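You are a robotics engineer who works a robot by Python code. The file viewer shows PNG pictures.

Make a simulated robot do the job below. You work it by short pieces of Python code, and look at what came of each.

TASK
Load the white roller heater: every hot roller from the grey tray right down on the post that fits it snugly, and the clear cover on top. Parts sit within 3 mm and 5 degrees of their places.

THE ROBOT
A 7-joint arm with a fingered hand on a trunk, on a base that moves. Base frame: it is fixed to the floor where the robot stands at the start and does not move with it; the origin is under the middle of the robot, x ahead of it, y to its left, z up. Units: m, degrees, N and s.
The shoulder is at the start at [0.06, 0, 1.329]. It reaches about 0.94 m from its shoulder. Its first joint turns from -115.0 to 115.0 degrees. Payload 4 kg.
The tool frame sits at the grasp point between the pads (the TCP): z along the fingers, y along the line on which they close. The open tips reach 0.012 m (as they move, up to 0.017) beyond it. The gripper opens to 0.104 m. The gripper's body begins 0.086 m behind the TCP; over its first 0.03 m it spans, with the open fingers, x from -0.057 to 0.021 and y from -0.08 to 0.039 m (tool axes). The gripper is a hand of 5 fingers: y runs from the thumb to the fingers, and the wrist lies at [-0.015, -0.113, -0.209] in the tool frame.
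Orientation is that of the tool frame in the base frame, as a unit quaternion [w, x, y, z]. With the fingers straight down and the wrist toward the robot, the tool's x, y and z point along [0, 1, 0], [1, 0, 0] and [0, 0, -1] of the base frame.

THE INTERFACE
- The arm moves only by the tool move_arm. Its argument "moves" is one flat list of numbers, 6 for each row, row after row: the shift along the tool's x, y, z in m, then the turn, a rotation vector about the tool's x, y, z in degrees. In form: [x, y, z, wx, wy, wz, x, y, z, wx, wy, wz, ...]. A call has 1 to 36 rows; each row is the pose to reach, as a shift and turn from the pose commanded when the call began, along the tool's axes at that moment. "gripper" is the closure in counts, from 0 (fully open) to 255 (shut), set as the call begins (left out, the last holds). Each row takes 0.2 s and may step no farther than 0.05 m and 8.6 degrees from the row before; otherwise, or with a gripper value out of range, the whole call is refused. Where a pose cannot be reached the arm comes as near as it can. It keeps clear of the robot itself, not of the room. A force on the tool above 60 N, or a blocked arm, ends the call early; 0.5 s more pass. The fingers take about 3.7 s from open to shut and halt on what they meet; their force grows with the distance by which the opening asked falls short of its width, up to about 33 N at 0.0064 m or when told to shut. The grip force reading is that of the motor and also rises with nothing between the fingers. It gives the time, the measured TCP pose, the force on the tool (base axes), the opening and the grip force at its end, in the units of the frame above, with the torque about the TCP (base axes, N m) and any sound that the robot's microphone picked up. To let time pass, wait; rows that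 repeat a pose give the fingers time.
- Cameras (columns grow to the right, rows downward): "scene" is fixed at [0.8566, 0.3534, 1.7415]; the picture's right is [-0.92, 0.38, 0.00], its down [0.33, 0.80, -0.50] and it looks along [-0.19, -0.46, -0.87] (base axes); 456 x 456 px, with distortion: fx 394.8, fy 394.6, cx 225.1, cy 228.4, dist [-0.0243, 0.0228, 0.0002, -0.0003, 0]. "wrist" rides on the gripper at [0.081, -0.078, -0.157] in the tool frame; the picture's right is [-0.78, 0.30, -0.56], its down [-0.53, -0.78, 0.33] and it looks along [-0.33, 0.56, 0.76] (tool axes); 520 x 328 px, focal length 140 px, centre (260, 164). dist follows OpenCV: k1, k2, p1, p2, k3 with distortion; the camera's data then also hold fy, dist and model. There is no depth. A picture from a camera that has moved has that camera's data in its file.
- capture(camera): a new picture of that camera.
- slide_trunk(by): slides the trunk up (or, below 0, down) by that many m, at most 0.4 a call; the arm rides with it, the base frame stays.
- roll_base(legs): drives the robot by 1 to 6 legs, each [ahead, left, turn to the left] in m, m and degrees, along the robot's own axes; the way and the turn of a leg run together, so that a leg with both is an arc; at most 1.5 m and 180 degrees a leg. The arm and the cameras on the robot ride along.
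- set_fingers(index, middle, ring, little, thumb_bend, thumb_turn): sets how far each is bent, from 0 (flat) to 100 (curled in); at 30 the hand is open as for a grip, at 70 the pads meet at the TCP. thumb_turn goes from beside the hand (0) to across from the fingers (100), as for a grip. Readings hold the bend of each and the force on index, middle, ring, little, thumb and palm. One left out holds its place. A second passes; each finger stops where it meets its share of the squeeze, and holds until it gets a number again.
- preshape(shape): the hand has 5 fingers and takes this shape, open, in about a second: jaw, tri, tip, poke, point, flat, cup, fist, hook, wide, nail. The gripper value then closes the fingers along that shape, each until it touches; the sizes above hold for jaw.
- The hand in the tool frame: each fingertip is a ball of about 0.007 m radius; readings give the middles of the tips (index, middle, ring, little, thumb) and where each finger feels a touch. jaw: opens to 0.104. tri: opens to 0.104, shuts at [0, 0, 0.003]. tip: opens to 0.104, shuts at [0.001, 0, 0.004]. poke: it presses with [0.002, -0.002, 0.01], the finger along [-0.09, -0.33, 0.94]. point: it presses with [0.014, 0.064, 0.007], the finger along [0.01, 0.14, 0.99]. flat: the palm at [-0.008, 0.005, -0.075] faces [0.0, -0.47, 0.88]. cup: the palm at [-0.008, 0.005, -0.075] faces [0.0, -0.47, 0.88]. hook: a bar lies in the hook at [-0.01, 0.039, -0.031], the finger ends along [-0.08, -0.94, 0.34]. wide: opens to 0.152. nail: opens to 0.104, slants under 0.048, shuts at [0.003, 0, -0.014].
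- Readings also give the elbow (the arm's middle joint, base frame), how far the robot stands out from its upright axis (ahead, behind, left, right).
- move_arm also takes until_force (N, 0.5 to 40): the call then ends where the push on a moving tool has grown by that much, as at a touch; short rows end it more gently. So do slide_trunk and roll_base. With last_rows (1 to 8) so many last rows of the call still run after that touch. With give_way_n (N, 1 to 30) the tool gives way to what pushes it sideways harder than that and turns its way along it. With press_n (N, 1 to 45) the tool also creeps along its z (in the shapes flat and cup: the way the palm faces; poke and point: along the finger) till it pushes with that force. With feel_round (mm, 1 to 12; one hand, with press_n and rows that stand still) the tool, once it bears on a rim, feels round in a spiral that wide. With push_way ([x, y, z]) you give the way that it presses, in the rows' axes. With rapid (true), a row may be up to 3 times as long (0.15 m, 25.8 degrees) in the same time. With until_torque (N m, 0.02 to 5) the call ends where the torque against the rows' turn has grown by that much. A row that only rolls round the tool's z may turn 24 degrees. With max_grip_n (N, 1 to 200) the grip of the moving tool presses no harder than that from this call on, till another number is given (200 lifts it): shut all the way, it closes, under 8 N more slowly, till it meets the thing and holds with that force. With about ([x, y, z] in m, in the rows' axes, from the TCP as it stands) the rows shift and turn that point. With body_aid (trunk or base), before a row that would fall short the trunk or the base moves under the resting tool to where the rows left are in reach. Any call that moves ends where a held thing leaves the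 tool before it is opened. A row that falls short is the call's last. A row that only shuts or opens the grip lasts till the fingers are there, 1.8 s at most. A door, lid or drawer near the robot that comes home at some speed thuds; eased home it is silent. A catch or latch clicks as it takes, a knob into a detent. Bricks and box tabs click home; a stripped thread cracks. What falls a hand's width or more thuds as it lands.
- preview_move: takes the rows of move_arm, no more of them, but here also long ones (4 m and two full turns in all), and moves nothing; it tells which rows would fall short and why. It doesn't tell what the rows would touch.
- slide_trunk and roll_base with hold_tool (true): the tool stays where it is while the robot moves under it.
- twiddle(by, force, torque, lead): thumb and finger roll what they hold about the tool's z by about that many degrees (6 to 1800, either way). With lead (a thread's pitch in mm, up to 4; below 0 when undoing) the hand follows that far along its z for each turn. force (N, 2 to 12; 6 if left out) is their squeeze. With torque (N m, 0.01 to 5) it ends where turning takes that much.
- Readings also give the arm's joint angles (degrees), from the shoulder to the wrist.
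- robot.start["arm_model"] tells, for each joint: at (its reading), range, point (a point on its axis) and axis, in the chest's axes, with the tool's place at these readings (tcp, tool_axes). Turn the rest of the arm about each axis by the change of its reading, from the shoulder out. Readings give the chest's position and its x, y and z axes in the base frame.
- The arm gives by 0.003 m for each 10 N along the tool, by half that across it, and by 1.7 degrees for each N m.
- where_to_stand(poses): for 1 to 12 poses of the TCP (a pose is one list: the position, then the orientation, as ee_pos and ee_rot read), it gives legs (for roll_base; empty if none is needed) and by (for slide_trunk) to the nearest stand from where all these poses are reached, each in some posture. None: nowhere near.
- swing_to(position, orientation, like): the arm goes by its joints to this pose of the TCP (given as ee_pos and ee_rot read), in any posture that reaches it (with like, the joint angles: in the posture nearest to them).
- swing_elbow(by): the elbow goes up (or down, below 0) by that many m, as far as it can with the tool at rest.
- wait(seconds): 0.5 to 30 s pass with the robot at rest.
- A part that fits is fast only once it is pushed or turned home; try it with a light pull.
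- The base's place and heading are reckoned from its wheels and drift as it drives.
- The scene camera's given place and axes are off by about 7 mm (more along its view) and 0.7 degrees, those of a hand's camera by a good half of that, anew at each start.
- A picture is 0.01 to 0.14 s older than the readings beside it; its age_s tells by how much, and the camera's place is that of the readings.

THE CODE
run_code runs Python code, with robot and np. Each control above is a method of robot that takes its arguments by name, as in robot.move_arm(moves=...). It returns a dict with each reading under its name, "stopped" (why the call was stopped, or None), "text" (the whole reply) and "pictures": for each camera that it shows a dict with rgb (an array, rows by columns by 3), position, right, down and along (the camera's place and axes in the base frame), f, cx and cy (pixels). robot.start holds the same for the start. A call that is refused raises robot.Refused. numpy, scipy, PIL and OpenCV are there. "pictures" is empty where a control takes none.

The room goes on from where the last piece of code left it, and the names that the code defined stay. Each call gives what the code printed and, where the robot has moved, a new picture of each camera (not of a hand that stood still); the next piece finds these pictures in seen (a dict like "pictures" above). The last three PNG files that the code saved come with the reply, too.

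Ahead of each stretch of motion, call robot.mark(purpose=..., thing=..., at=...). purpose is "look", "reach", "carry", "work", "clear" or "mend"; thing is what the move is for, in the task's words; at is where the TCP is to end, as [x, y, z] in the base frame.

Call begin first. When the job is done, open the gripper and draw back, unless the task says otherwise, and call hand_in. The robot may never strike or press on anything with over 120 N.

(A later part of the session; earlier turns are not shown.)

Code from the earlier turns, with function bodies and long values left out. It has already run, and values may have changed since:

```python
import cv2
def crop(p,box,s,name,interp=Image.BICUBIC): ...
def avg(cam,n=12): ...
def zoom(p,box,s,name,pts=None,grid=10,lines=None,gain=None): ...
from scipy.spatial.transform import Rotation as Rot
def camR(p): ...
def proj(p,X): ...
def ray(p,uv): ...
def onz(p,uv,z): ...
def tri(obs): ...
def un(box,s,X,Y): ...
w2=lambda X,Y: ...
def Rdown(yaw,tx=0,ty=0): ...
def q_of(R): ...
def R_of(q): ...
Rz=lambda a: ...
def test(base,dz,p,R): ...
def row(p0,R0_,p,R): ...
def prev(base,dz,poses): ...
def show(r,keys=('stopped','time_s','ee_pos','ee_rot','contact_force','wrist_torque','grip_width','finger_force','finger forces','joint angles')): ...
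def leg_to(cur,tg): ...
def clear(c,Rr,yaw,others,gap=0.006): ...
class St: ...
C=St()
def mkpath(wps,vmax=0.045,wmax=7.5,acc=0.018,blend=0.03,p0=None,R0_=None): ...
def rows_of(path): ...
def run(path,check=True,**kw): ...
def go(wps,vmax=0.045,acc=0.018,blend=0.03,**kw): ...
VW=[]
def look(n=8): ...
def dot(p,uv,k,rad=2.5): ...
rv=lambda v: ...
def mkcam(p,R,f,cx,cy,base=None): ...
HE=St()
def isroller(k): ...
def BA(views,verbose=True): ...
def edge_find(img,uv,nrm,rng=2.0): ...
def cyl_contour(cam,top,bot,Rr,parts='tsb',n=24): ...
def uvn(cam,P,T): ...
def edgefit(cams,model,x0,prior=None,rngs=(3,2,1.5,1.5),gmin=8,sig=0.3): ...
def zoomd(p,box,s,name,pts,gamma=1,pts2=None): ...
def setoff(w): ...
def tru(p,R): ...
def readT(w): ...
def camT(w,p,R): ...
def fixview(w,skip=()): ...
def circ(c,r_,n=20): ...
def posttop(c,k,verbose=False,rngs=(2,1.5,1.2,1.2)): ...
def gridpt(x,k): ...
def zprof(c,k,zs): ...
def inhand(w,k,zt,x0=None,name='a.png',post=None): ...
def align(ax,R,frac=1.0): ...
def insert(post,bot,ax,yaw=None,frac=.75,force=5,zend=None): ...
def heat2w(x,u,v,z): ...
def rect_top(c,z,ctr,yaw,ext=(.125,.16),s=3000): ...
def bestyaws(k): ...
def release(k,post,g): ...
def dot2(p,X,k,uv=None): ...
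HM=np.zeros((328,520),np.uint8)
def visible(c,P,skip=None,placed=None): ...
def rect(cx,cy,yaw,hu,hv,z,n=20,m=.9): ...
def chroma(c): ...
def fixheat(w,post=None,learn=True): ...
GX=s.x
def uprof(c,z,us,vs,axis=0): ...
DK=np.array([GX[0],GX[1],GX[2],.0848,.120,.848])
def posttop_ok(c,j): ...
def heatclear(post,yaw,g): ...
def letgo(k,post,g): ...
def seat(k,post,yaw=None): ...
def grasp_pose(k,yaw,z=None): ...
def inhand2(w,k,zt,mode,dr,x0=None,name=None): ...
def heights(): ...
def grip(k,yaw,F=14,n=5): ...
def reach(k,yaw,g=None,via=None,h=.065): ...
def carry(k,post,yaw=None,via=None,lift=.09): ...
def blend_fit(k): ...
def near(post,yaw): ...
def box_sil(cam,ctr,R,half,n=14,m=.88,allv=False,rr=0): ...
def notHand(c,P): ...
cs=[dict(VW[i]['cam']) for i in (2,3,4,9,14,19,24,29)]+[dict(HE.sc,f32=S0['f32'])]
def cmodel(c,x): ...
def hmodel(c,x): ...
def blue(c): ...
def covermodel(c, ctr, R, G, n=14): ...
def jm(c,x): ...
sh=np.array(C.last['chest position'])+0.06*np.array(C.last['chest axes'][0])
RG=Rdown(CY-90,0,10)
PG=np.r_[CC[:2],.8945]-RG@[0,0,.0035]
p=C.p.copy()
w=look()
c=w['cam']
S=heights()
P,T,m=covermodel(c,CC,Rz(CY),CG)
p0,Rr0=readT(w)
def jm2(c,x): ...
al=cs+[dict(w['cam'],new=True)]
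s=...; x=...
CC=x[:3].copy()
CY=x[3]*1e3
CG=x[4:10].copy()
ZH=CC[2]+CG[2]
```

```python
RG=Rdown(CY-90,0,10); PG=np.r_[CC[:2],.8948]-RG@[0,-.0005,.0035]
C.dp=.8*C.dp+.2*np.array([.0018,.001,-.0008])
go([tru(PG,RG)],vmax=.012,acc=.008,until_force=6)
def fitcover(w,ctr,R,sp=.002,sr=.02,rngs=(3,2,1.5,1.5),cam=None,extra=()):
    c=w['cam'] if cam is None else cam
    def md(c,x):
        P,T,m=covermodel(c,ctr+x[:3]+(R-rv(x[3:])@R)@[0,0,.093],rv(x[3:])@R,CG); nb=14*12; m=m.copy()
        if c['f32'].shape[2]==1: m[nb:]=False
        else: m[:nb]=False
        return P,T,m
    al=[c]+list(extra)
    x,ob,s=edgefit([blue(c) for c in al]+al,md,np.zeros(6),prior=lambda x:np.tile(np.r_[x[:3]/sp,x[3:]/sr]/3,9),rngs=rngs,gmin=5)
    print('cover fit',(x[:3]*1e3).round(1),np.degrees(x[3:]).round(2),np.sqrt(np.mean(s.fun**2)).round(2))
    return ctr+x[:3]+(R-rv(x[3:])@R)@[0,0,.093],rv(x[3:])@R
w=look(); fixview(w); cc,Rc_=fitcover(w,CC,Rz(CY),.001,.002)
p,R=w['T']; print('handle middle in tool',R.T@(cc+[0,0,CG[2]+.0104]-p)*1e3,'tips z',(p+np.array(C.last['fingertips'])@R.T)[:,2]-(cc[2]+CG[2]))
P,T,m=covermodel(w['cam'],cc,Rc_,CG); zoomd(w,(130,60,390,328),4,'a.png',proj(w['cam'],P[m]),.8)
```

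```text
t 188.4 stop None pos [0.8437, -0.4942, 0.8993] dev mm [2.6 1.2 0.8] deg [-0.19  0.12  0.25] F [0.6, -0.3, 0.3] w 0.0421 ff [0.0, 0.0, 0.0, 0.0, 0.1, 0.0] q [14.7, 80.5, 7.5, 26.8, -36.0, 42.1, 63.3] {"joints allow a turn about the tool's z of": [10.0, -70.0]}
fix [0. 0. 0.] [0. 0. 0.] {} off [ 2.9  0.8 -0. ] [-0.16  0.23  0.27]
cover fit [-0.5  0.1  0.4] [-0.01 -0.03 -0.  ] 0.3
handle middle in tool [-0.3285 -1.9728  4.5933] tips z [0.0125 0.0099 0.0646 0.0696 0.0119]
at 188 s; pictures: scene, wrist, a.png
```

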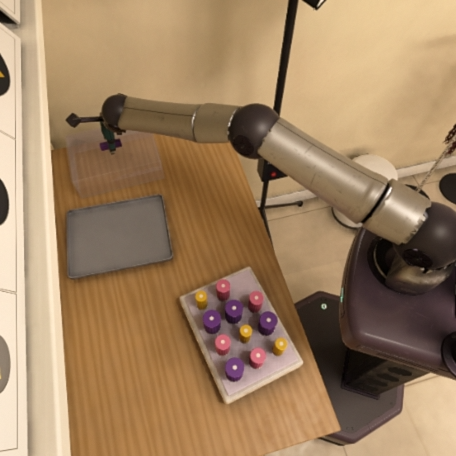

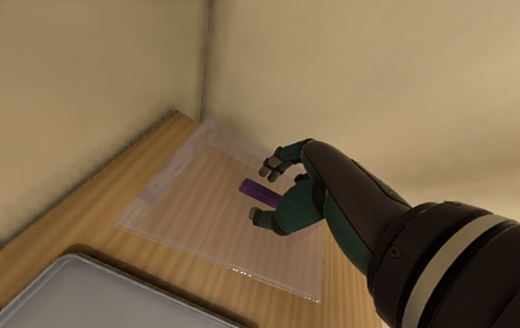

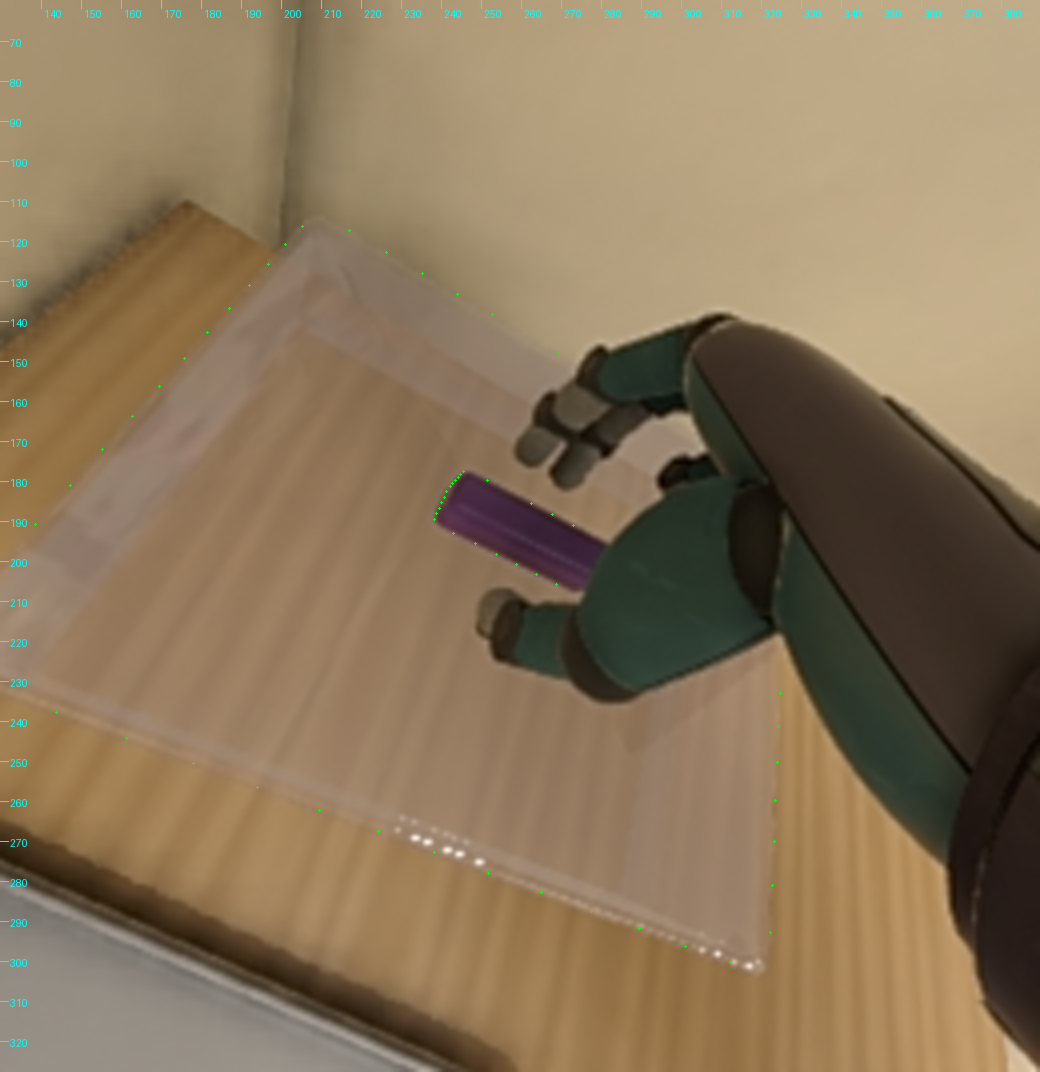

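```python
t=(C.p+C.R@[0,-.001,0],C.R)
r=run([t]*8,gripper=255,max_grip_n=24); print(r['fingertips'])
w=look(); fixview(w); cc,Rc_=fitcover(w,CC,Rz(CY),.002,.02)
p,R=w['T']; C.cin=(R.T@(cc-p),R.T@Rc_); print(C.cin)
AM=robot.start['arm_model']
def fk(q):
    R=np.eye(3);t=np.zeros(3);Ps=[];As=[]
    for i in range(7):
        P=R@np.array(AM['point'][i])+t; A=R@np.array(AM['axis'][i]); Ps.append(P);As.append(A)
        Ri=rv(A*np.radians(q[i]-AM['at'][i])); R=Ri@R; t=Ri@(t-P)+P
    B=np.array(C.last['chest axes']).T; o=np.array(C.last['chest position'])
    return B@(R@np.array(AM['tcp'])+t)+o,B@R@np.array(AM['tool_axes']).T,np.array(Ps)@B.T+o,np.array(As)@B.T
def sim(path,q):
    q=np.array(q,float); out=[]
    for p,R in path:
        for it in range(30):
            pp,RR,Ps,As=fk(q); e=np.r_[p-pp,Rot.from_matrix(R@RR.T).as_rotvec()]; J=np.r_[np.cross(As,pp-Ps).T,As.T]
            q+=np.degrees(J.T@np.linalg.solve(J@J.T+1e-4*np.eye(6),e*.25))
        Ps=fk(q)[2]; out.append((q.copy(),Ps[3],Ps[5]))
    return out
HY=GX[2]+90
def tool_for(cc,Rc_):
    R=Rc_@C.cin[1].T; return np.array(cc)-R@C.cin[0],R
wps=[tru(*tool_for(cc+[-.003,.004,.035],Rc_)),tru(*tool_for([.81,-.36,.90],Rz(CY+12))),tru(*tool_for([.77,-.16,.935],Rz(CY+45))),tru(*tool_for([GX[0],GX[1],.935],Rz(HY)))]
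pa=mkpath(wps,vmax=.04,acc=.012,blend=.03)
for (q,el,wr_),(p,R) in zip(sim(pa,C.last['joint angles']),pa): print(p.round(2),q.round(),el.round(2),round(np.linalg.norm(el-[.44,-.21,1.345]),2))
print(robot.preview_move(moves=rows_of(pa+[tru(*tool_for([GX[0],GX[1],.84],Rz(HY)))]))['text'])
```

```text
t 190.5 stop None pos [0.8424, -0.4936, 0.8978] dev mm [ 1.2  0.8 -0.7] deg [-0.19  0.12  0.25] F [-0.6, -0.1, -0.3] w 0.0113 ff [10.3, 11.2, 0.0, 0.0, 21.9, 0.0] q [14.7, 80.2, 7.3, 27.5, -36.1, 41.8, 63.6] {'mean force': [-0.17, -0.32, 0.19], 'touch': [[0.0092, 0.008, 0.0027], [-0.0092, 0.0068, 0.0026], None, None, [0.0002, -0.008, 0.002]], "joints allow a turn about the tool's z of": [10.0, -70.0]}
[[0.0086, 0.0124, 0.0038], [-0.0086, 0.0117, 0.0031], [-0.0254, -0.0068, -0.0597], [-0.0363, -0.0076, -0.0649], [0.0006, -0.0132, 0.0023]]
fix [0. 0. 0.] [0. 0. 0.] {} off [ 1.7  1.1 -0.8] [-0.22  0.21  0.25]
cover fit [-0.8  0.9 -0.4] [-0.14 -0.06 -0.04] 0.26
(array([-0.0158, -0.0017,  0.0961]), array([[ 0.9846,  0.0047,  0.1749],
       [ 0.0045, -1.    ,  0.0016],
       [ 0.1749, -0.0008, -0.9846]]))
[ 0.84 -0.49  0.91] [ 15.  79.   8.  28. -36.  42.  63.] [ 0.59 -0.11  1.21] 0.23
[ 0.84 -0.49  0.92] [ 15.  76.   8.  31. -36.  42.  63.] [ 0.59 -0.11  1.23] 0.21
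[ 0.83 -0.47  0.94] [ 15.  70.   7.  41. -36.  39.  65.] [ 0.58 -0.1   1.27] 0.2
[ 0.83 -0.44  0.96] [ 15.  62.   7.  54. -38.  34.  66.] [ 0.57 -0.08  1.31] 0.19
[ 0.82 -0.41  0.98] [ 15.  55.   6.  64. -39.  29.  67.] [ 0.56 -0.06  1.35] 0.19
[ 0.81 -0.37  0.99] [ 15.  49.   7.  74. -40.  26.  66.] [ 0.55 -0.04  1.38] 0.2
[ 0.8  -0.34  1.  ] [ 16.  43.   8.  82. -40.  22.  64.] [ 0.53 -0.03  1.4 ] 0.21
[ 0.8  -0.3   1.01] [ 18.  38.  11.  90. -41.  18.  61.] [ 0.51 -0.01  1.42] 0.23
[ 0.79 -0.26  1.02] [ 21.  34.  15.  97. -41.  15.  56.] [0.49 0.   1.44] 0.24
[ 0.78 -0.23  1.02] [ 25.  30.  21. 103. -41.  13.  51.] [0.47 0.01 1.45] 0.25
[ 0.77 -0.19  1.03] [ 31.  27.  28. 109. -39.  12.  45.] [0.45 0.02 1.46] 0.26
[ 0.77 -0.15  1.03] [ 39.  24.  38. 114. -37.  11.  38.] [0.43 0.03 1.47] 0.27
[ 0.76 -0.12  1.03] [ 48.  24.  49. 118. -36.  10.  31.] [0.41 0.03 1.47] 0.27
[ 0.75 -0.08  1.03] [ 56.  24.  60. 123. -35.  10.  25.] [0.38 0.03 1.47] 0.28
[ 0.75 -0.04  1.03] [ 64.  25.  70. 126. -35.  11.  20.] [0.36 0.03 1.47] 0.28
[ 0.74 -0.01  1.03] [ 69.  27.  78. 130. -35.  12.  16.] [0.35 0.02 1.46] 0.27
[0.73 0.03 1.03] [ 72.  29.  85. 133. -36.  13.  13.] [0.34 0.01 1.45] 0.27
[0.73 0.07 1.03] [ 72.  31.  90. 135. -36.  14.  11.] [0.33 0.   1.45] 0.26
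[0.72 0.09 1.03] [ 72.  33.  93. 137. -36.  15.   9.] [ 0.33 -0.    1.44] 0.26
[0.72 0.11 1.03] [ 71.  33.  95. 138. -37.  16.   9.] [ 0.33 -0.01  1.44] 0.25
[0.72 0.11 1.03] [ 71.  33.  95. 138. -37.  16.   9.] [ 0.33 -0.01  1.44] 0.25
every row is in reach
fingertips at the last pose, as now bent (base frame): [[0.732, 0.123, 0.936], [0.732, 0.105, 0.934], [0.714, 0.077, 0.992], [0.715, 0.066, 0.996], [0.707, 0.113, 0.937]]
at 190 s; pictures: scene, wrist
```

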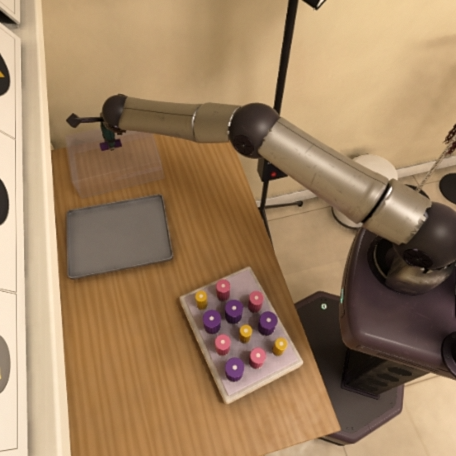

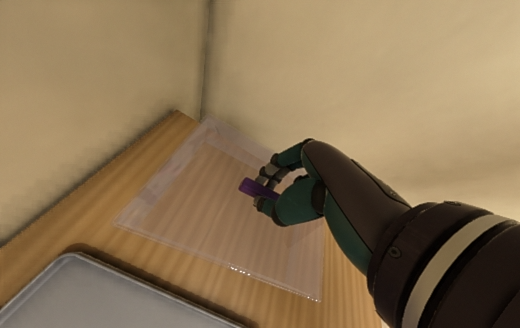

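```python
opts={}
for nm,(a,b) in {'mid':(12,45),'early':(40,85),'early2':(55,98),'late':(0,5)}.items():
    wps=[tru(*tool_for(cc+[-.003,.004,.035],Rc_)),tru(*tool_for([.81,-.36,.90],Rz(CY+a))),tru(*tool_for([.77,-.16,.935],Rz(CY+b))),tru(*tool_for([GX[0],GX[1],.935],Rz(HY)))]
    pa=mkpath(wps,vmax=.04,acc=.012,blend=.03); dn=[tru(*tool_for([GX[0],GX[1],z],Rz(HY))) for z in (.91,.88,.84)]
    o=sim(pa+dn,C.last['joint angles']); E=np.array([e for q,e,_ in o]); opts[nm]=pa
    print(nm,len(pa),'min corner dist',np.linalg.norm(E-[.44,-.21,1.345],axis=1).min().round(3),'end',o[-4][0].round(),o[-1][0].round(),E[-1].round(2),'plane',((E[-1,:2]-[.44,-.21])@[-.56,.83]).round(2),'min|J6|',min(abs(q[5]) for q,_,_ in o).round())
    print(robot.preview_move(moves=rows_of(pa+dn))['text'].split('\n')[0])
```

```text
mid 21 min corner dist 0.187 end [ 71.  33.  95. 138. -37.  16.   9.] [ 33.  31.  48. 140. -39. -11.   5.] [ 0.45 -0.    1.45] plane 0.17 min|J6| 1.0
every row is in reach
early 23 min corner dist 0.113 end [ 72.  30.  94. 138. -25.  14.  -2.] [ 36.  33.  51. 140. -29.  -9.  -6.] [ 0.44 -0.01  1.44] plane 0.16 min|J6| 1.0
every row is in reach
early2 25 min corner dist 0.084 end [ 72.  29.  94. 138. -21.  14.  -6.] [ 37.  33.  52. 140. -25.  -9. -10.] [ 0.44 -0.02  1.44] plane 0.16 min|J6| 1.0
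every row is in reach
late 26 min corner dist 0.198 end [ 71.  33.  95. 138. -35.  15.   8.] [ 34.  31.  48. 140. -38. -11.   4.] [ 0.45 -0.    1.45] plane 0.17 min|J6| 1.0
every row is in reach
at 190 s; pictures: scene, wrist
```

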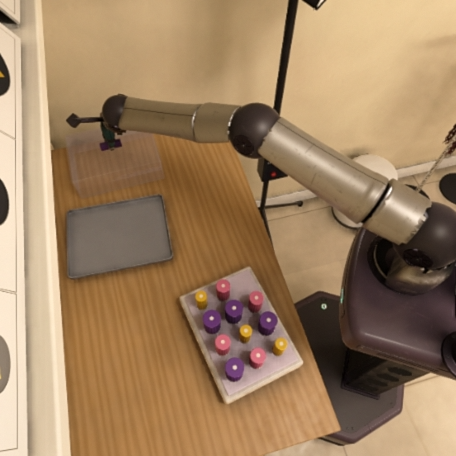

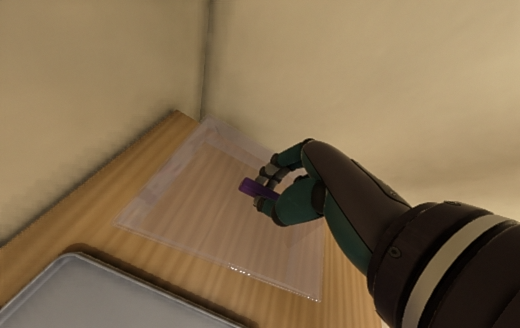

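```python
for nm,(a,b) in {'r_mid':(-10,-40),'r_early':(-20,-65)}.items():
    wps=[tru(*tool_for(cc+[-.003,.004,.035],Rc_)),tru(*tool_for([.80,-.35,.90],Rz(CY+a))),tru(*tool_for([.755,-.16,.935],Rz(CY+b))),tru(*tool_for([GX[0],GX[1],.935],Rz(HY-180)))]
    pa=mkpath(wps,vmax=.04,acc=.012,blend=.03); dn=[tru(*tool_for([GX[0],GX[1],z],Rz(HY-180))) for z in (.91,.88,.84)]
    o=sim(pa+dn,C.last['joint angles']); E=np.array([e for q,e,_ in o]); opts[nm]=pa
    print(nm,len(pa),'min corner dist',np.linalg.norm(E-[.44,-.21,1.345],axis=1).min().round(3),'end',o[-4][0].round(),o[-1][0].round(),E[-1].round(2),'max wrist x',max(w_[0] for _,_,w_ in o).round(2),'min|J6|',min(abs(q[5]) for q,_,_ in o).round())
    print(robot.preview_move(moves=rows_of(pa+dn))['text'].split('\n')[0])
```

```text
r_mid 21 min corner dist 0.203 end [-44.  27.  -5. 103.  -8.  87. 183.] [-44.  38.  -5. 105.  -7.  73. 184.] [0.62 0.19 1.42] max wrist x 0.83 min|J6| 37.0
every row is in reach
r_early 22 min corner dist 0.206 end [-44.  27.  -4. 103.  -8.  87. 183.] [-43.  38.  -4. 105.  -8.  73. 185.] [0.62 0.18 1.42] max wrist x 0.84 min|J6| 40.0
every row is in reach
at 190 s; pictures: scene, wrist
```

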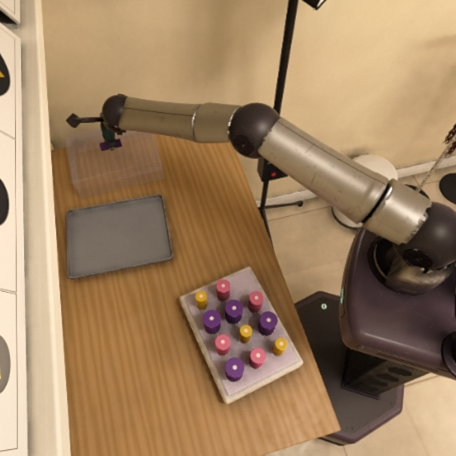

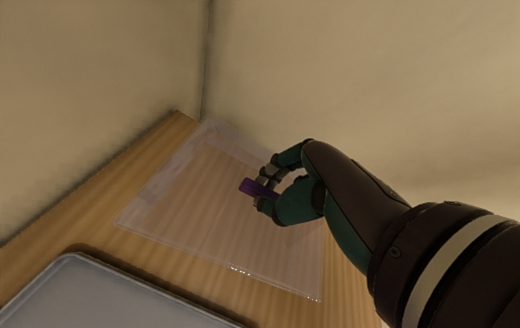

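```python
TG=tool_for([GX[0],GX[1],.841],Rz(HY-180))
robot.mark(purpose='carry',thing='clear cover',at=[float(v) for v in TG[0]])
cc0=cc.copy()
r=go([tru(*tool_for(cc+[-.003,.004,.035],Rc_))],vmax=.02,acc=.012)
def coverstate(w,sp=.002,sr=.03,name='a.png',extra=()):
    p,R=w['T']; cc,Rc_=fitcover(w,p+R@C.cin[0],R@C.cin[1],sp,sr,extra=extra)
    C.cin=(R.T@(cc-p),R.T@Rc_); print('cover',cc,'tilt',np.degrees(Rc_[:2,2]).round(2),'yaw',np.degrees(np.arctan2(Rc_[1,0],Rc_[0,0])).round(2))
    P,T,m=covermodel(w['cam'],cc,Rc_,CG); zoomd(w,(100,90,360,328),4,name,proj(w['cam'],P[m]),.9,proj(w['cam'],rect(*DK)[0])); return cc,Rc_
w=look(); fixview(w); cc,Rc_=coverstate(w); print(r['wrist_torque'])
```

```text
t 191.8 stop None pos [0.8402, -0.4903, 0.9332] dev mm [ 2.   0.1 -0.3] deg [-0.19  0.12  0.25] F [0.4, 0.2, -3.9] w 0.0108 ff [10.5, 10.9, 0.0, 0.0, 21.4, 0.0] q [15.0, 75.0, 7.3, 31.9, -35.5, 42.5, 63.2] {'touch': [[0.0092, 0.0086, 0.0042], [-0.0082, 0.0078, 0.0044], None, None, [-0.0004, -0.0081, 0.0025]], "joints allow a turn about the tool's z of": [10.0, -70.0]}
fix [0. 0. 0.] [0. 0. 0.] {} off [ 2.2  0.3 -0.3] [-0.21  0.18  0.23]
cover fit [ 0.2 -0.3 -0.2] [ 1.09 -1.44  0.29] 0.24
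cover [ 0.8445 -0.4874  0.8357] tilt [-1.53 -0.97] yaw -5.66
[-0.04, -0.02, -0.01]
at 192 s; pictures: scene, wrist, a.png
```

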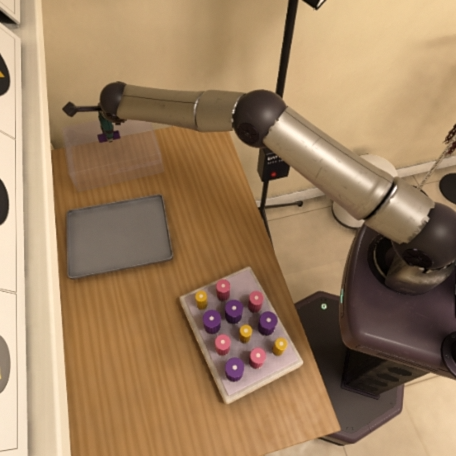

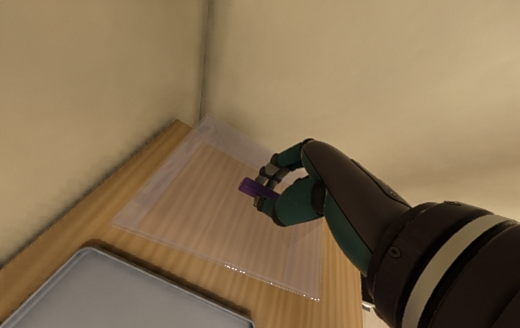

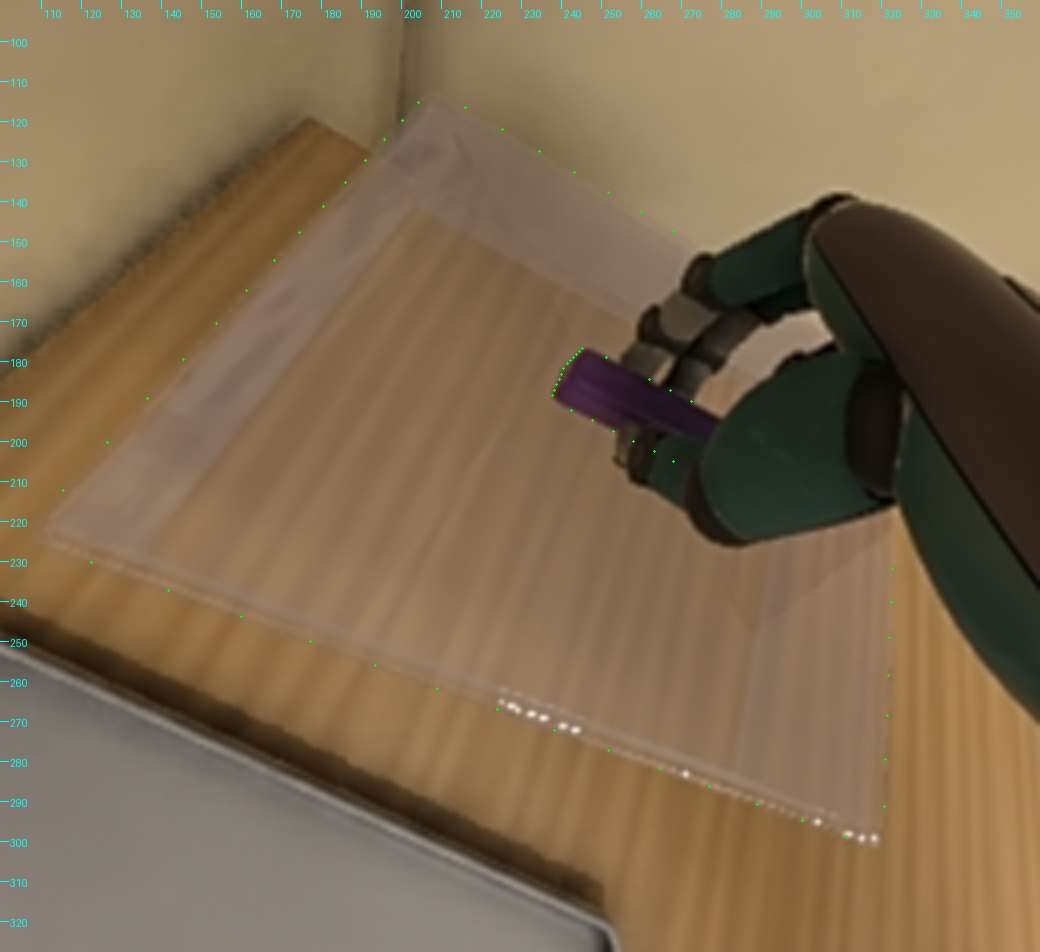

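```python
RH=Rz(HY-180); C.dp=np.array([.0015,.001,-.0005])
wps=[tru(*tool_for([.80,-.35,.90],Rz(CY-12))),tru(*tool_for([.755,-.16,.938],Rz(CY-48))),tru(*tool_for([GX[0],GX[1],.935],RH))]
r=go(wps,vmax=.038,acc=.010,blend=.03)
w=look(); fixheat(w,learn=False); cc,Rc_=coverstate(w); print(r['elbow'],(cc[:2]-GX[:2])*1e3,HY-180)
```

```text
t 197.0 stop None pos [0.717, 0.1157, 1.0326] dev mm [ 0.8  0.9 -0.5] deg [-0.05  0.33  0.27] F [0.1, 0.0, -2.3] w 0.0105 ff [10.8, 11.2, 0.0, 0.0, 22.1, 0.0] q [-61.0, 30.3, -27.4, 101.8, 0.2, 87.9, 172.2] {'touch': [[0.0107, 0.0075, 0.0029], [-0.0089, 0.0086, 0.0038], None, None, [0.0001, -0.009, 0.0029]], "joints allow a turn about the tool's z of": [60.0, -160.0]}
fix [0. 0. 0.] [0. 0. 0.] {} off [ 1.3  0.8 -0.7] [-0.08  0.3   0.24]
heat fix [-0.5  0.8  0.1] [ 0.01  0.02 -0.  ] {'S1': 0.05, 'M1': 0.17, 'L1': 0.04, 'L2': 0.03, 'M2': 0.03, 'M3': 0.18, 'L4': 0.12} edge 20 0.28 off [ 0.7  1.6 -0.6]
  placed {'S1': [0.2, 0.4], 'M1': [-0.2, -0.3], 'L1': [0.2, 0.4], 'L2': [0.5, 0.2], 'M2': [-0.1, 0.2], 'M3': [0.0, -0.3], 'L4': [0.1, 0.1]}
cover fit [-0.7  0.1 -0.9] [-0.51  0.95  0.76] 0.45
cover [0.7156 0.1146 0.934 ] tilt [1.08 0.37] yaw -87.02
[0.563, 0.2356, 1.4498] [-3.2064  0.1253] -87.78668203793423
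at 197 s; pictures: scene, wrist, a.png
```

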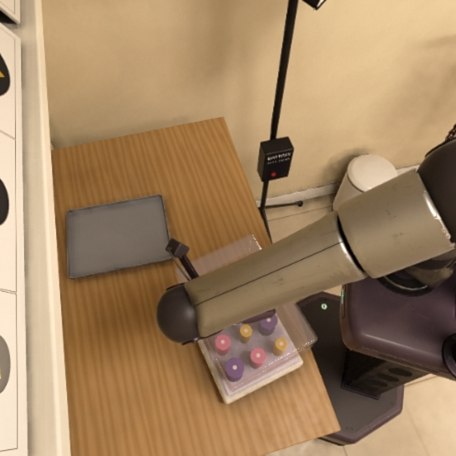

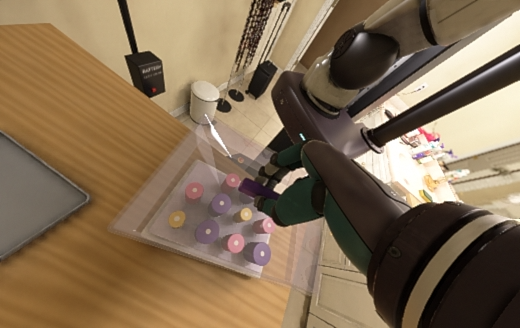

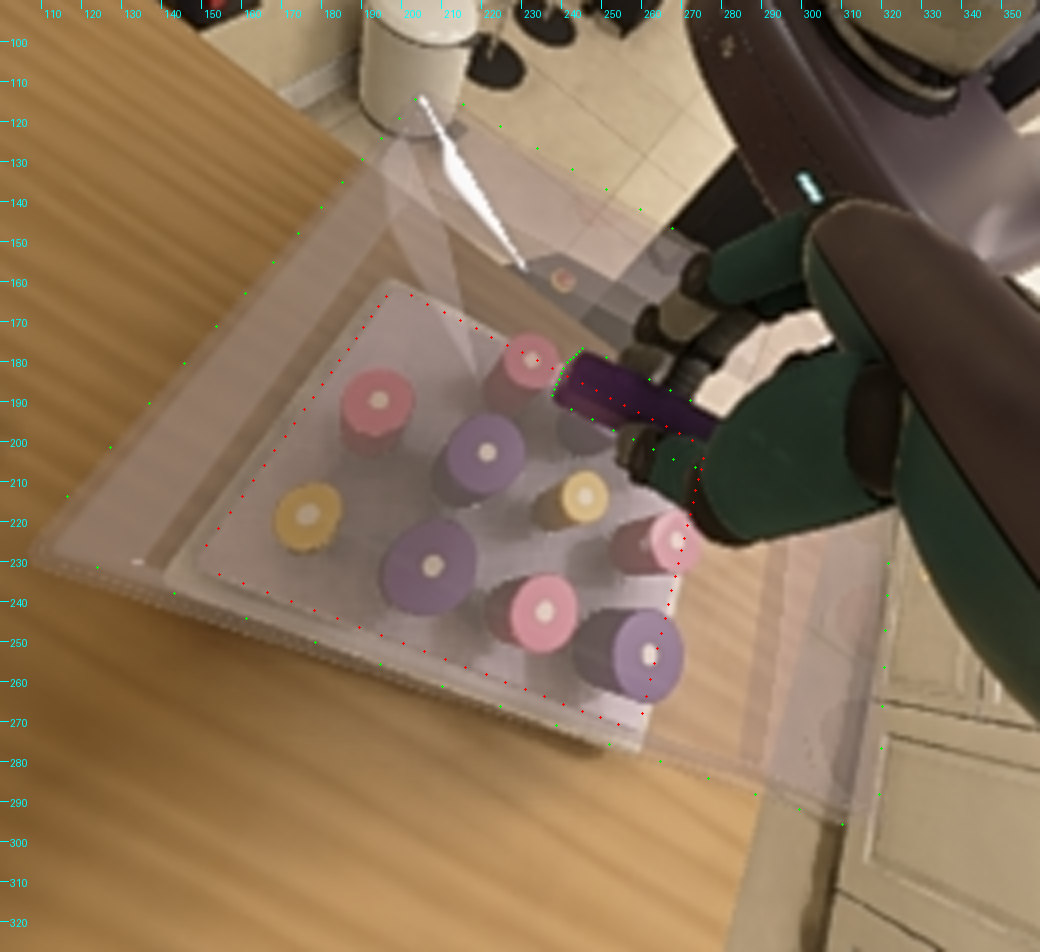

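```python
HM[:]=0
cv2.fillPoly(HM,[np.array([(253,180),(258,166),(272,150),(305,135),(332,141),(410,200),(460,196),(520,215),(520,328),(365,328),(362,280),(321,222),(285,230),(270,222),(252,210),(251,196),(262,194),(277,200),(277,192),(268,190),(255,185)],np.int32)],1)
def lil(c):
    a=c['f32']; return (a[...,2]+.9*a[...,0]-1.9*a[...,1])
Sx=dict(HE.sc,f32=avg('scene',12)['f32'])
def showl(c,box,s,name,pts):
    L=lil(c); zoomd({'f32':np.repeat((128+L*5)[...,None],3,2)},box,s,name,pts)
P,T,m=covermodel(w['cam'],cc,Rc_,CG); showl(w['cam'],(90,90,340,328),4,'a.png',proj(w['cam'],P[m]))
P,T,m=covermodel(Sx,cc,Rc_,CG); zoomd(Sx,(160,220,330,410),5,'b.png',proj(Sx,P[m]))
```

```text
at 197 s; pictures: a.png, b.png
```

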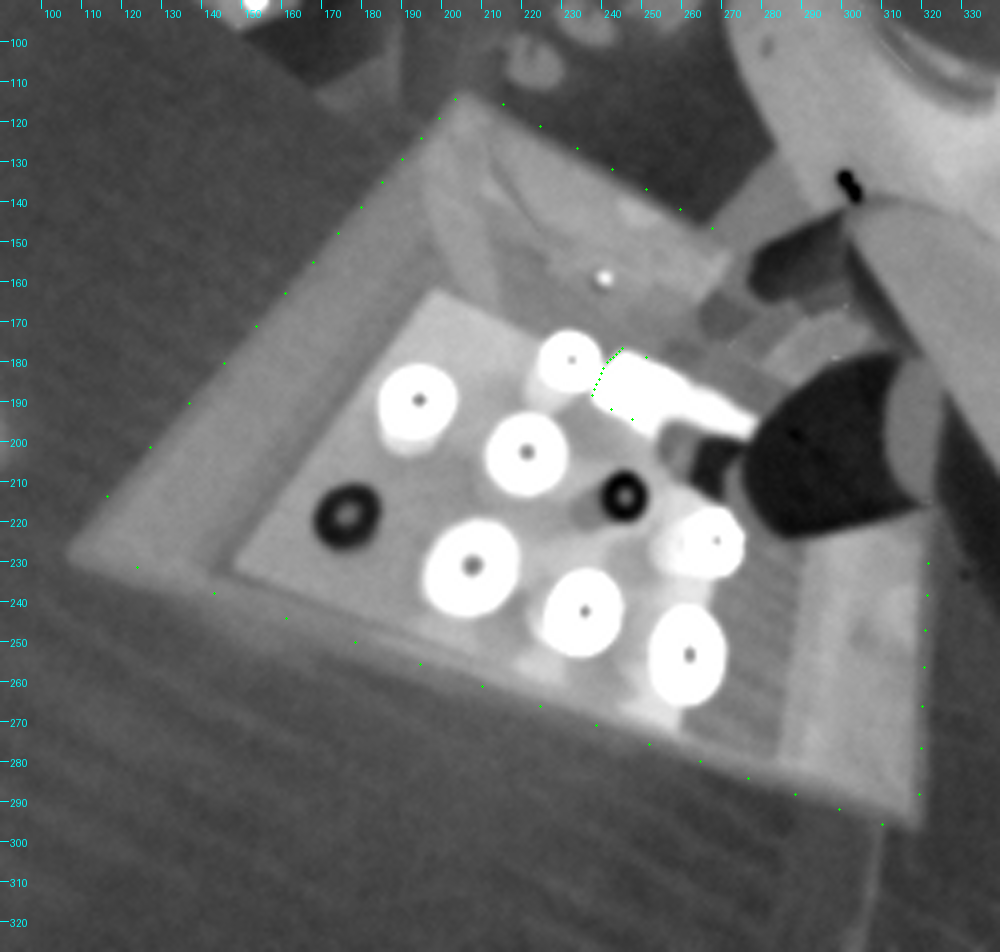

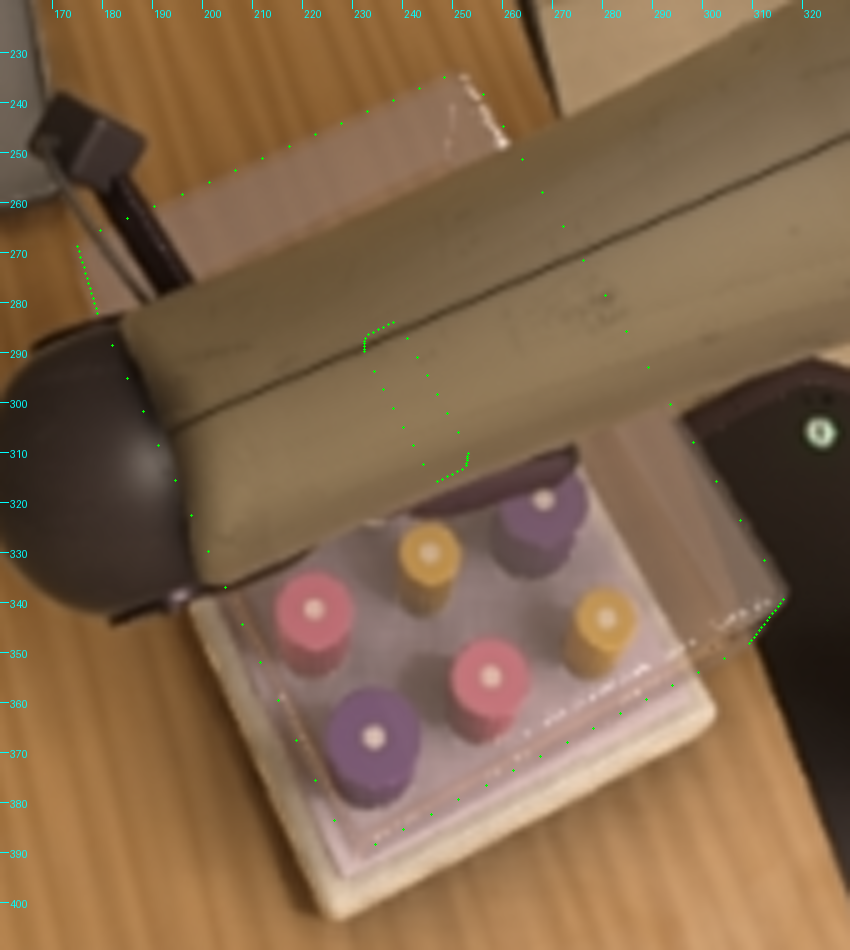

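```python
def lilc(c): return dict(c,f32=(3*lil(c))[...,None])
def heatmask(c):
    X=np.array([heat2w(GX,su*.097,sv*.132,z) for su in(1,-1) for sv in(1,-1) for z in(.80,.843)])
    M=np.zeros(c['f32'].shape[:2],np.uint8)
    if ((X-c['position'])@c['along']).min()>.02: cv2.fillConvexPoly(M,cv2.convexHull(proj(c,X).round().astype(np.int32)),1)
    return cv2.dilate(M,np.ones((5,5),np.uint8))
def fitcover(w,ctr,R,sp=.002,sr=.03,rngs=(4,3,2,2,2),cam=None,extra=(),G=None):
    c=w['cam'] if cam is None else cam; M=heatmask(c); G=CG if G is None else G
    def md(c,x):
        P,T,m=covermodel(c,ctr+x[:3]+(R-rv(x[3:])@R)@[0,0,.093],rv(x[3:])@R,G,n=24); nb=24*12; m=m.copy()
        if c['f32'].shape[2]==1:
            m[nb:]=False; ui=np.clip(proj(c,P).round(),0,[M.shape[1]-1,M.shape[0]-1]).astype(int); m&=M[ui[:,1],ui[:,0]]==0
        else: m[:nb]=False
        return P,T,m
    x,ob,s=edgefit([lilc(c),c],md,np.zeros(6),prior=lambda x:np.tile(np.r_[x[:3]/sp,x[3:]/sr]/3,9),rngs=rngs,gmin=5)
    print('cover fit',(x[:3]*1e3).round(1),np.degrees(x[3:]).round(2),np.sqrt(np.mean(s.fun**2)).round(2))
    return ctr+x[:3]+(R-rv(x[3:])@R)@[0,0,.093],rv(x[3:])@R
ref=[v for v in VW if v['r']['ee_pos'][1]<-0.45]; print(len(ref))
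for v in ref[:3]:
    a,b=fitcover(v,CC,Rz(CY)); print((a-CC)*1e3)
v=ref[3]; a,b=fitcover(v,np.array([.8445,-.4874,.8357]),rv(np.radians([1,-1.5,0]))@Rz(CY)); print('grip point in tool',v['T'][1].T@(a+b@[0,0,.093]-v['T'][0])*1e3)
cc,Rc_=coverstate(w); print((cc[:2]-GX[:2])*1e3,'grip point in tool',w['T'][1].T@(cc+Rc_@[0,0,.093]-w['T'][0])*1e3)
P,T,m=covermodel(w['cam'],cc,Rc_,CG,n=30); showl(w['cam'],(90,90,340,328),4,'a.png',proj(w['cam'],P[m]))
```

```text
4
cover fit [-0.7  1.   0.4] [ 1.23 -0.55  0.02] 0.19
[0.2055 3.0165 0.468 ]
cover fit [-0.5  0.4  0.5] [ 0.98 -0.46 -0.01] 0.23
[0.2587 2.0093 0.5324]
cover fit [-0.7  1.  -0.1] [ 1.11 -0.35  0.01] 0.18
[-0.1607  2.8545 -0.1008]
cover fit [-0.1  0.4 -0.2] [0.71 0.   0.17] 0.2
grip point in tool [ 0.597  -1.5808  4.9146]
cover fit [0.8 0.1 0.1] [-0.6  -1.76  1.07] 0.27
cover [0.7194 0.1138 0.9342] tilt [-0.69  0.97] yaw -85.97
[ 0.5017 -0.7434] grip point in tool [ 0.3312 -1.4164  5.479 ]
at 197 s; pictures: a.png
```

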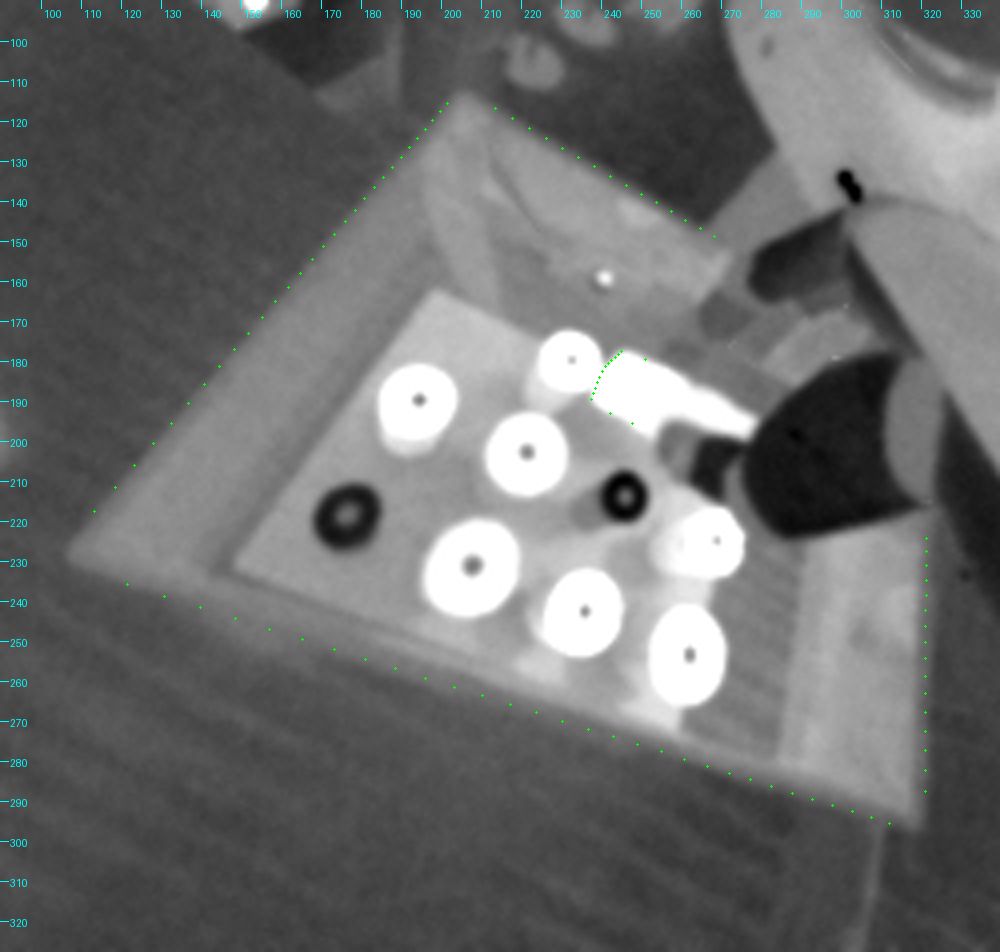

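```python
EDG=[(0,1,1),(0,-1,1),(1,1,1),(1,-1,1),(0,1,0),(0,-1,0),(1,-1,0)]  # axis, sign, top
def edgemodel(ctr,R,off,n=22):
    P=[];T=[];I=[]
    for i,(a,sg,top) in enumerate(EDG):
        for t in np.linspace(-.88,.88,n):
            q=np.zeros(3); q[a]=sg*(CG[a]+off[i]); q[1-a]=t*CG[1-a]; q[2]=CG[2]*top; P.append(q); T.append(np.eye(3)[1-a]); I.append(i)
    return np.array(P)@R.T+ctr,np.array(T)@R.T,np.array(I)
def md(c,x):
    P,T,I=edgemodel(CC+x[7+3*c['i']:10+3*c['i']],Rz(CY),x[:7]); return P,T,notHand(c,P)
def mdh(c,x):
    if c['f32'].shape[2]==1: return md(c,x)
    P,T,S=box_sil(c,CC+x[7+3*c['i']:10+3*c['i']]+[0,0,CG[2]+CG[3]/2],Rz(CY),[CG[4],CG[5],CG[3]/2],n=6,m=.7,rr=.0008); return P,T,S&notHand(c,P)
cr=[dict(v['cam'],i=i) for i,v in enumerate(ref[:3])]
x,ob,s=edgefit([lilc(c) for c in cr]+cr,mdh,np.r_[0,0,0,0,-.003,-.003,-.003,np.zeros(9)],prior=lambda x:np.tile(x[7:]/.0006/3,9),rngs=(3,2,2,2),gmin=4); print(x*1e3); EO=x[:7]
def fitcover(w,ctr,R,sp=.002,sr=.03,rngs=(3,2.5,2,2),cam=None,extra=(),rim=True):
    c=w['cam'] if cam is None else cam; M=heatmask(c)
    def pose(x): return ctr+x[:3]+(R-rv(x[3:])@R)@[0,0,.093],rv(x[3:])@R
    def md(c,x):
        cc,RR=pose(x)
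        if c['f32'].shape[2]==1:
            P,T,I=edgemodel(cc,RR,EO); ui=np.clip(proj(c,P).round(),0,[M.shape[1]-1,M.shape[0]-1]).astype(int)
            return P,T,notHand(c,P)&(M[ui[:,1],ui[:,0]]==0)&((I<4)|rim)
        P,T,S=box_sil(c,cc+RR@[0,0,CG[2]+CG[3]/2],RR,[CG[4],CG[5],CG[3]/2],n=6,m=.7,rr=.0008); return P,T,S&notHand(c,P)
    x,ob,s=edgefit([lilc(c),c],md,np.zeros(6),prior=lambda x:np.tile(np.r_[x[:3]/sp,x[3:]/sr]/3,9),rngs=rngs,gmin=4)
    print('cover fit',(x[:3]*1e3).round(1),np.degrees(x[3:]).round(2),np.sqrt(np.mean(s.fun**2)).round(2))
    P,T,m=md(lilc(c),x); showl(c,(90,90,340,328),4,'b.png',proj(c,P[m]))
    return pose(x)
v=ref[3]; a,b=fitcover(v,np.array([.8445,-.4874,.8357]),rv(np.radians([1,-1.5,0]))@Rz(CY)); print('grip point in tool',v['T'][1].T@(a+b@[0,0,.093]-v['T'][0])*1e3)
cc,Rc_=coverstate(w); print((cc[:2]-GX[:2])*1e3,'grip point in tool',w['T'][1].T@(cc+Rc_@[0,0,.093]-w['T'][0])*1e3, w['r']['fingertips'],v['r']['fingertips'])
```

```text
[ 0.1941 -0.1926  0.6853 -2.2383 -0.9731 -3.157  -1.6782 -0.673   0.5745 -0.0085 -0.5237 -0.0984  0.1917 -0.7994  0.5429 -0.3207]
cover fit [-0.2 -0.2 -0.4] [-0.34  0.48  0.17] 0.32
grip point in tool [ 0.4733 -1.0273  5.0719]
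cover fit [-0.2 -0.2  0.6] [ 0.95  1.39 -0.14] 0.43
cover [0.7169 0.1152 0.9347] tilt [0.7  0.02] yaw -86.09
[-1.9276  0.6482] grip point in tool [ 0.5629 -1.2237  4.9494] [[0.0093, 0.0106, 0.003], [-0.0077, 0.0126, 0.0038], [-0.0252, -0.0048, -0.0646], [-0.0367, -0.0065, -0.0713], [0.0006, -0.0132, 0.0023]] [[0.0086, 0.0124, 0.0038], [-0.0093, 0.0114, 0.0037], [-0.0249, -0.0047, -0.0647], [-0.0367, -0.0065, -0.0713], [0.0006, -0.0132, 0.0023]]
at 197 s; pictures: b.png, a.png
```

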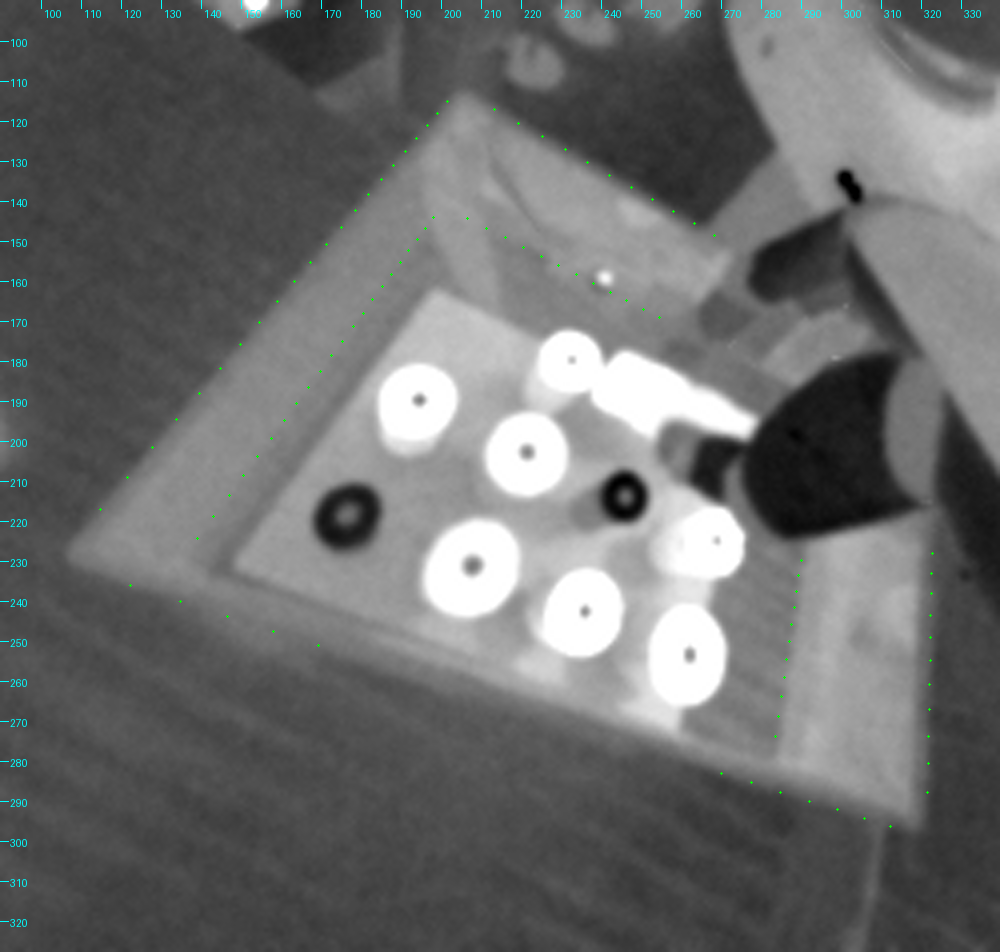

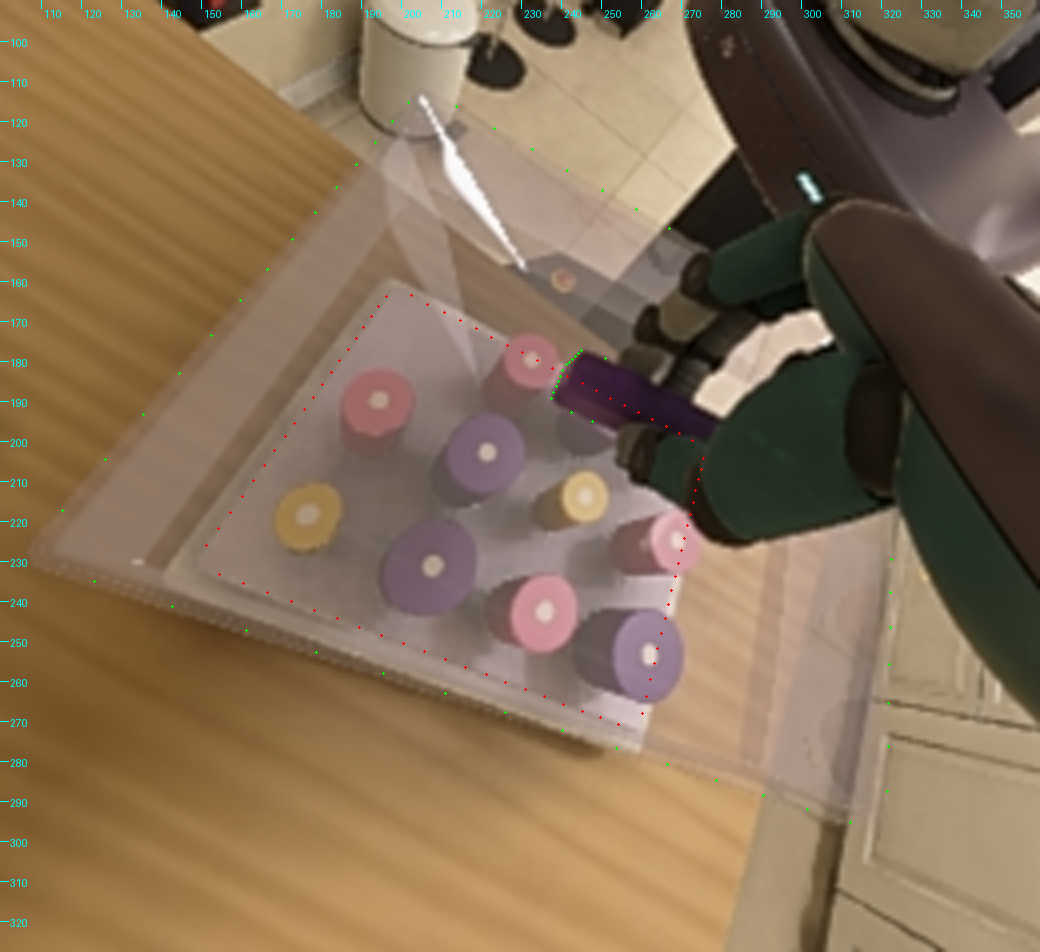

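```python
def cpose(z,d=(0,0)): return tru(*tool_for([GX[0]+d[0],GX[1]+d[1],z],RH))
r=run([cpose(z) for z in (.930,.922,.912,.900,.888,.877,.868,.861,.857,.856)])
w=look(); fixheat(w,learn=False); cin_prev=C.cin; cc,Rc_=coverstate(w); print((cc[:2]-GX[:2])*1e3,HY-180,'grip point in tool',w['T'][1].T@(cc+Rc_@[0,0,.093]-w['T'][0])*1e3,r['fingertips'])
Sx=dict(HE.sc,f32=avg('scene',12)['f32']); P,T,m=covermodel(Sx,cc,Rc_,CG); zoomd(Sx,(160,240,330,410),6,'c.png',proj(Sx,P[m]))
```

```text
t 199.3 stop None pos [0.7177, 0.1152, 0.9544] dev mm [0.8 1.  0. ] deg [ 0.02 -0.02 -0.15] F [0.3, 0.9, -3.5] w 0.0105 ff [11.3, 10.7, 0.0, 0.1, 22.1, 0.0] q [-70.5, 44.9, -41.7, 103.8, 14.2, 78.3, 163.0] {'touch': [[0.0104, 0.0075, 0.0027], [-0.0095, 0.0077, 0.0037], None, None, [0.0004, -0.0092, 0.0022]], "joints allow a turn about the tool's z of": [60.0, -110.0]}
fix [0. 0. 0.] [0. 0. 0.] {} off [ 0.9  0.8 -0.1] [ 0.    0.02 -0.07]
heat fix [-0.4  0.9  0.2] [ 0.01 -0.   -0.  ] {'S1': 0.1, 'M1': 0.01, 'L1': 0.15, 'L2': 0.12, 'M2': 0.05, 'M3': 0.09, 'L4': 0.12} edge 14 -0.08 off [0.5 1.7 0. ]
  placed {'S1': [0.4, 0.4], 'M1': [0.1, -0.5], 'L1': [0.1, 0.3], 'L2': [0.6, 0.4], 'M2': [-0.2, 0.1], 'M3': [0.2, -0.1], 'L4': [0.3, 0.3]}
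cover fit [-0.5  0.6 -2. ] [-1.88 -1.55 -0.66] 0.62
cover [0.7211 0.1122 0.8546] tilt [-1.83  1.82] yaw -88.78
[ 2.2059 -2.3487] -87.78668203793423 grip point in tool [-0.3025 -0.7157  6.8879] [[0.0093, 0.0106, 0.003], [-0.0077, 0.0126, 0.0038], [-0.0252, -0.0048, -0.0646], [-0.0367, -0.0065, -0.0713], [0.0006, -0.0132, 0.0023]]
at 199 s; pictures: scene, wrist, b.png, a.png, c.png
```

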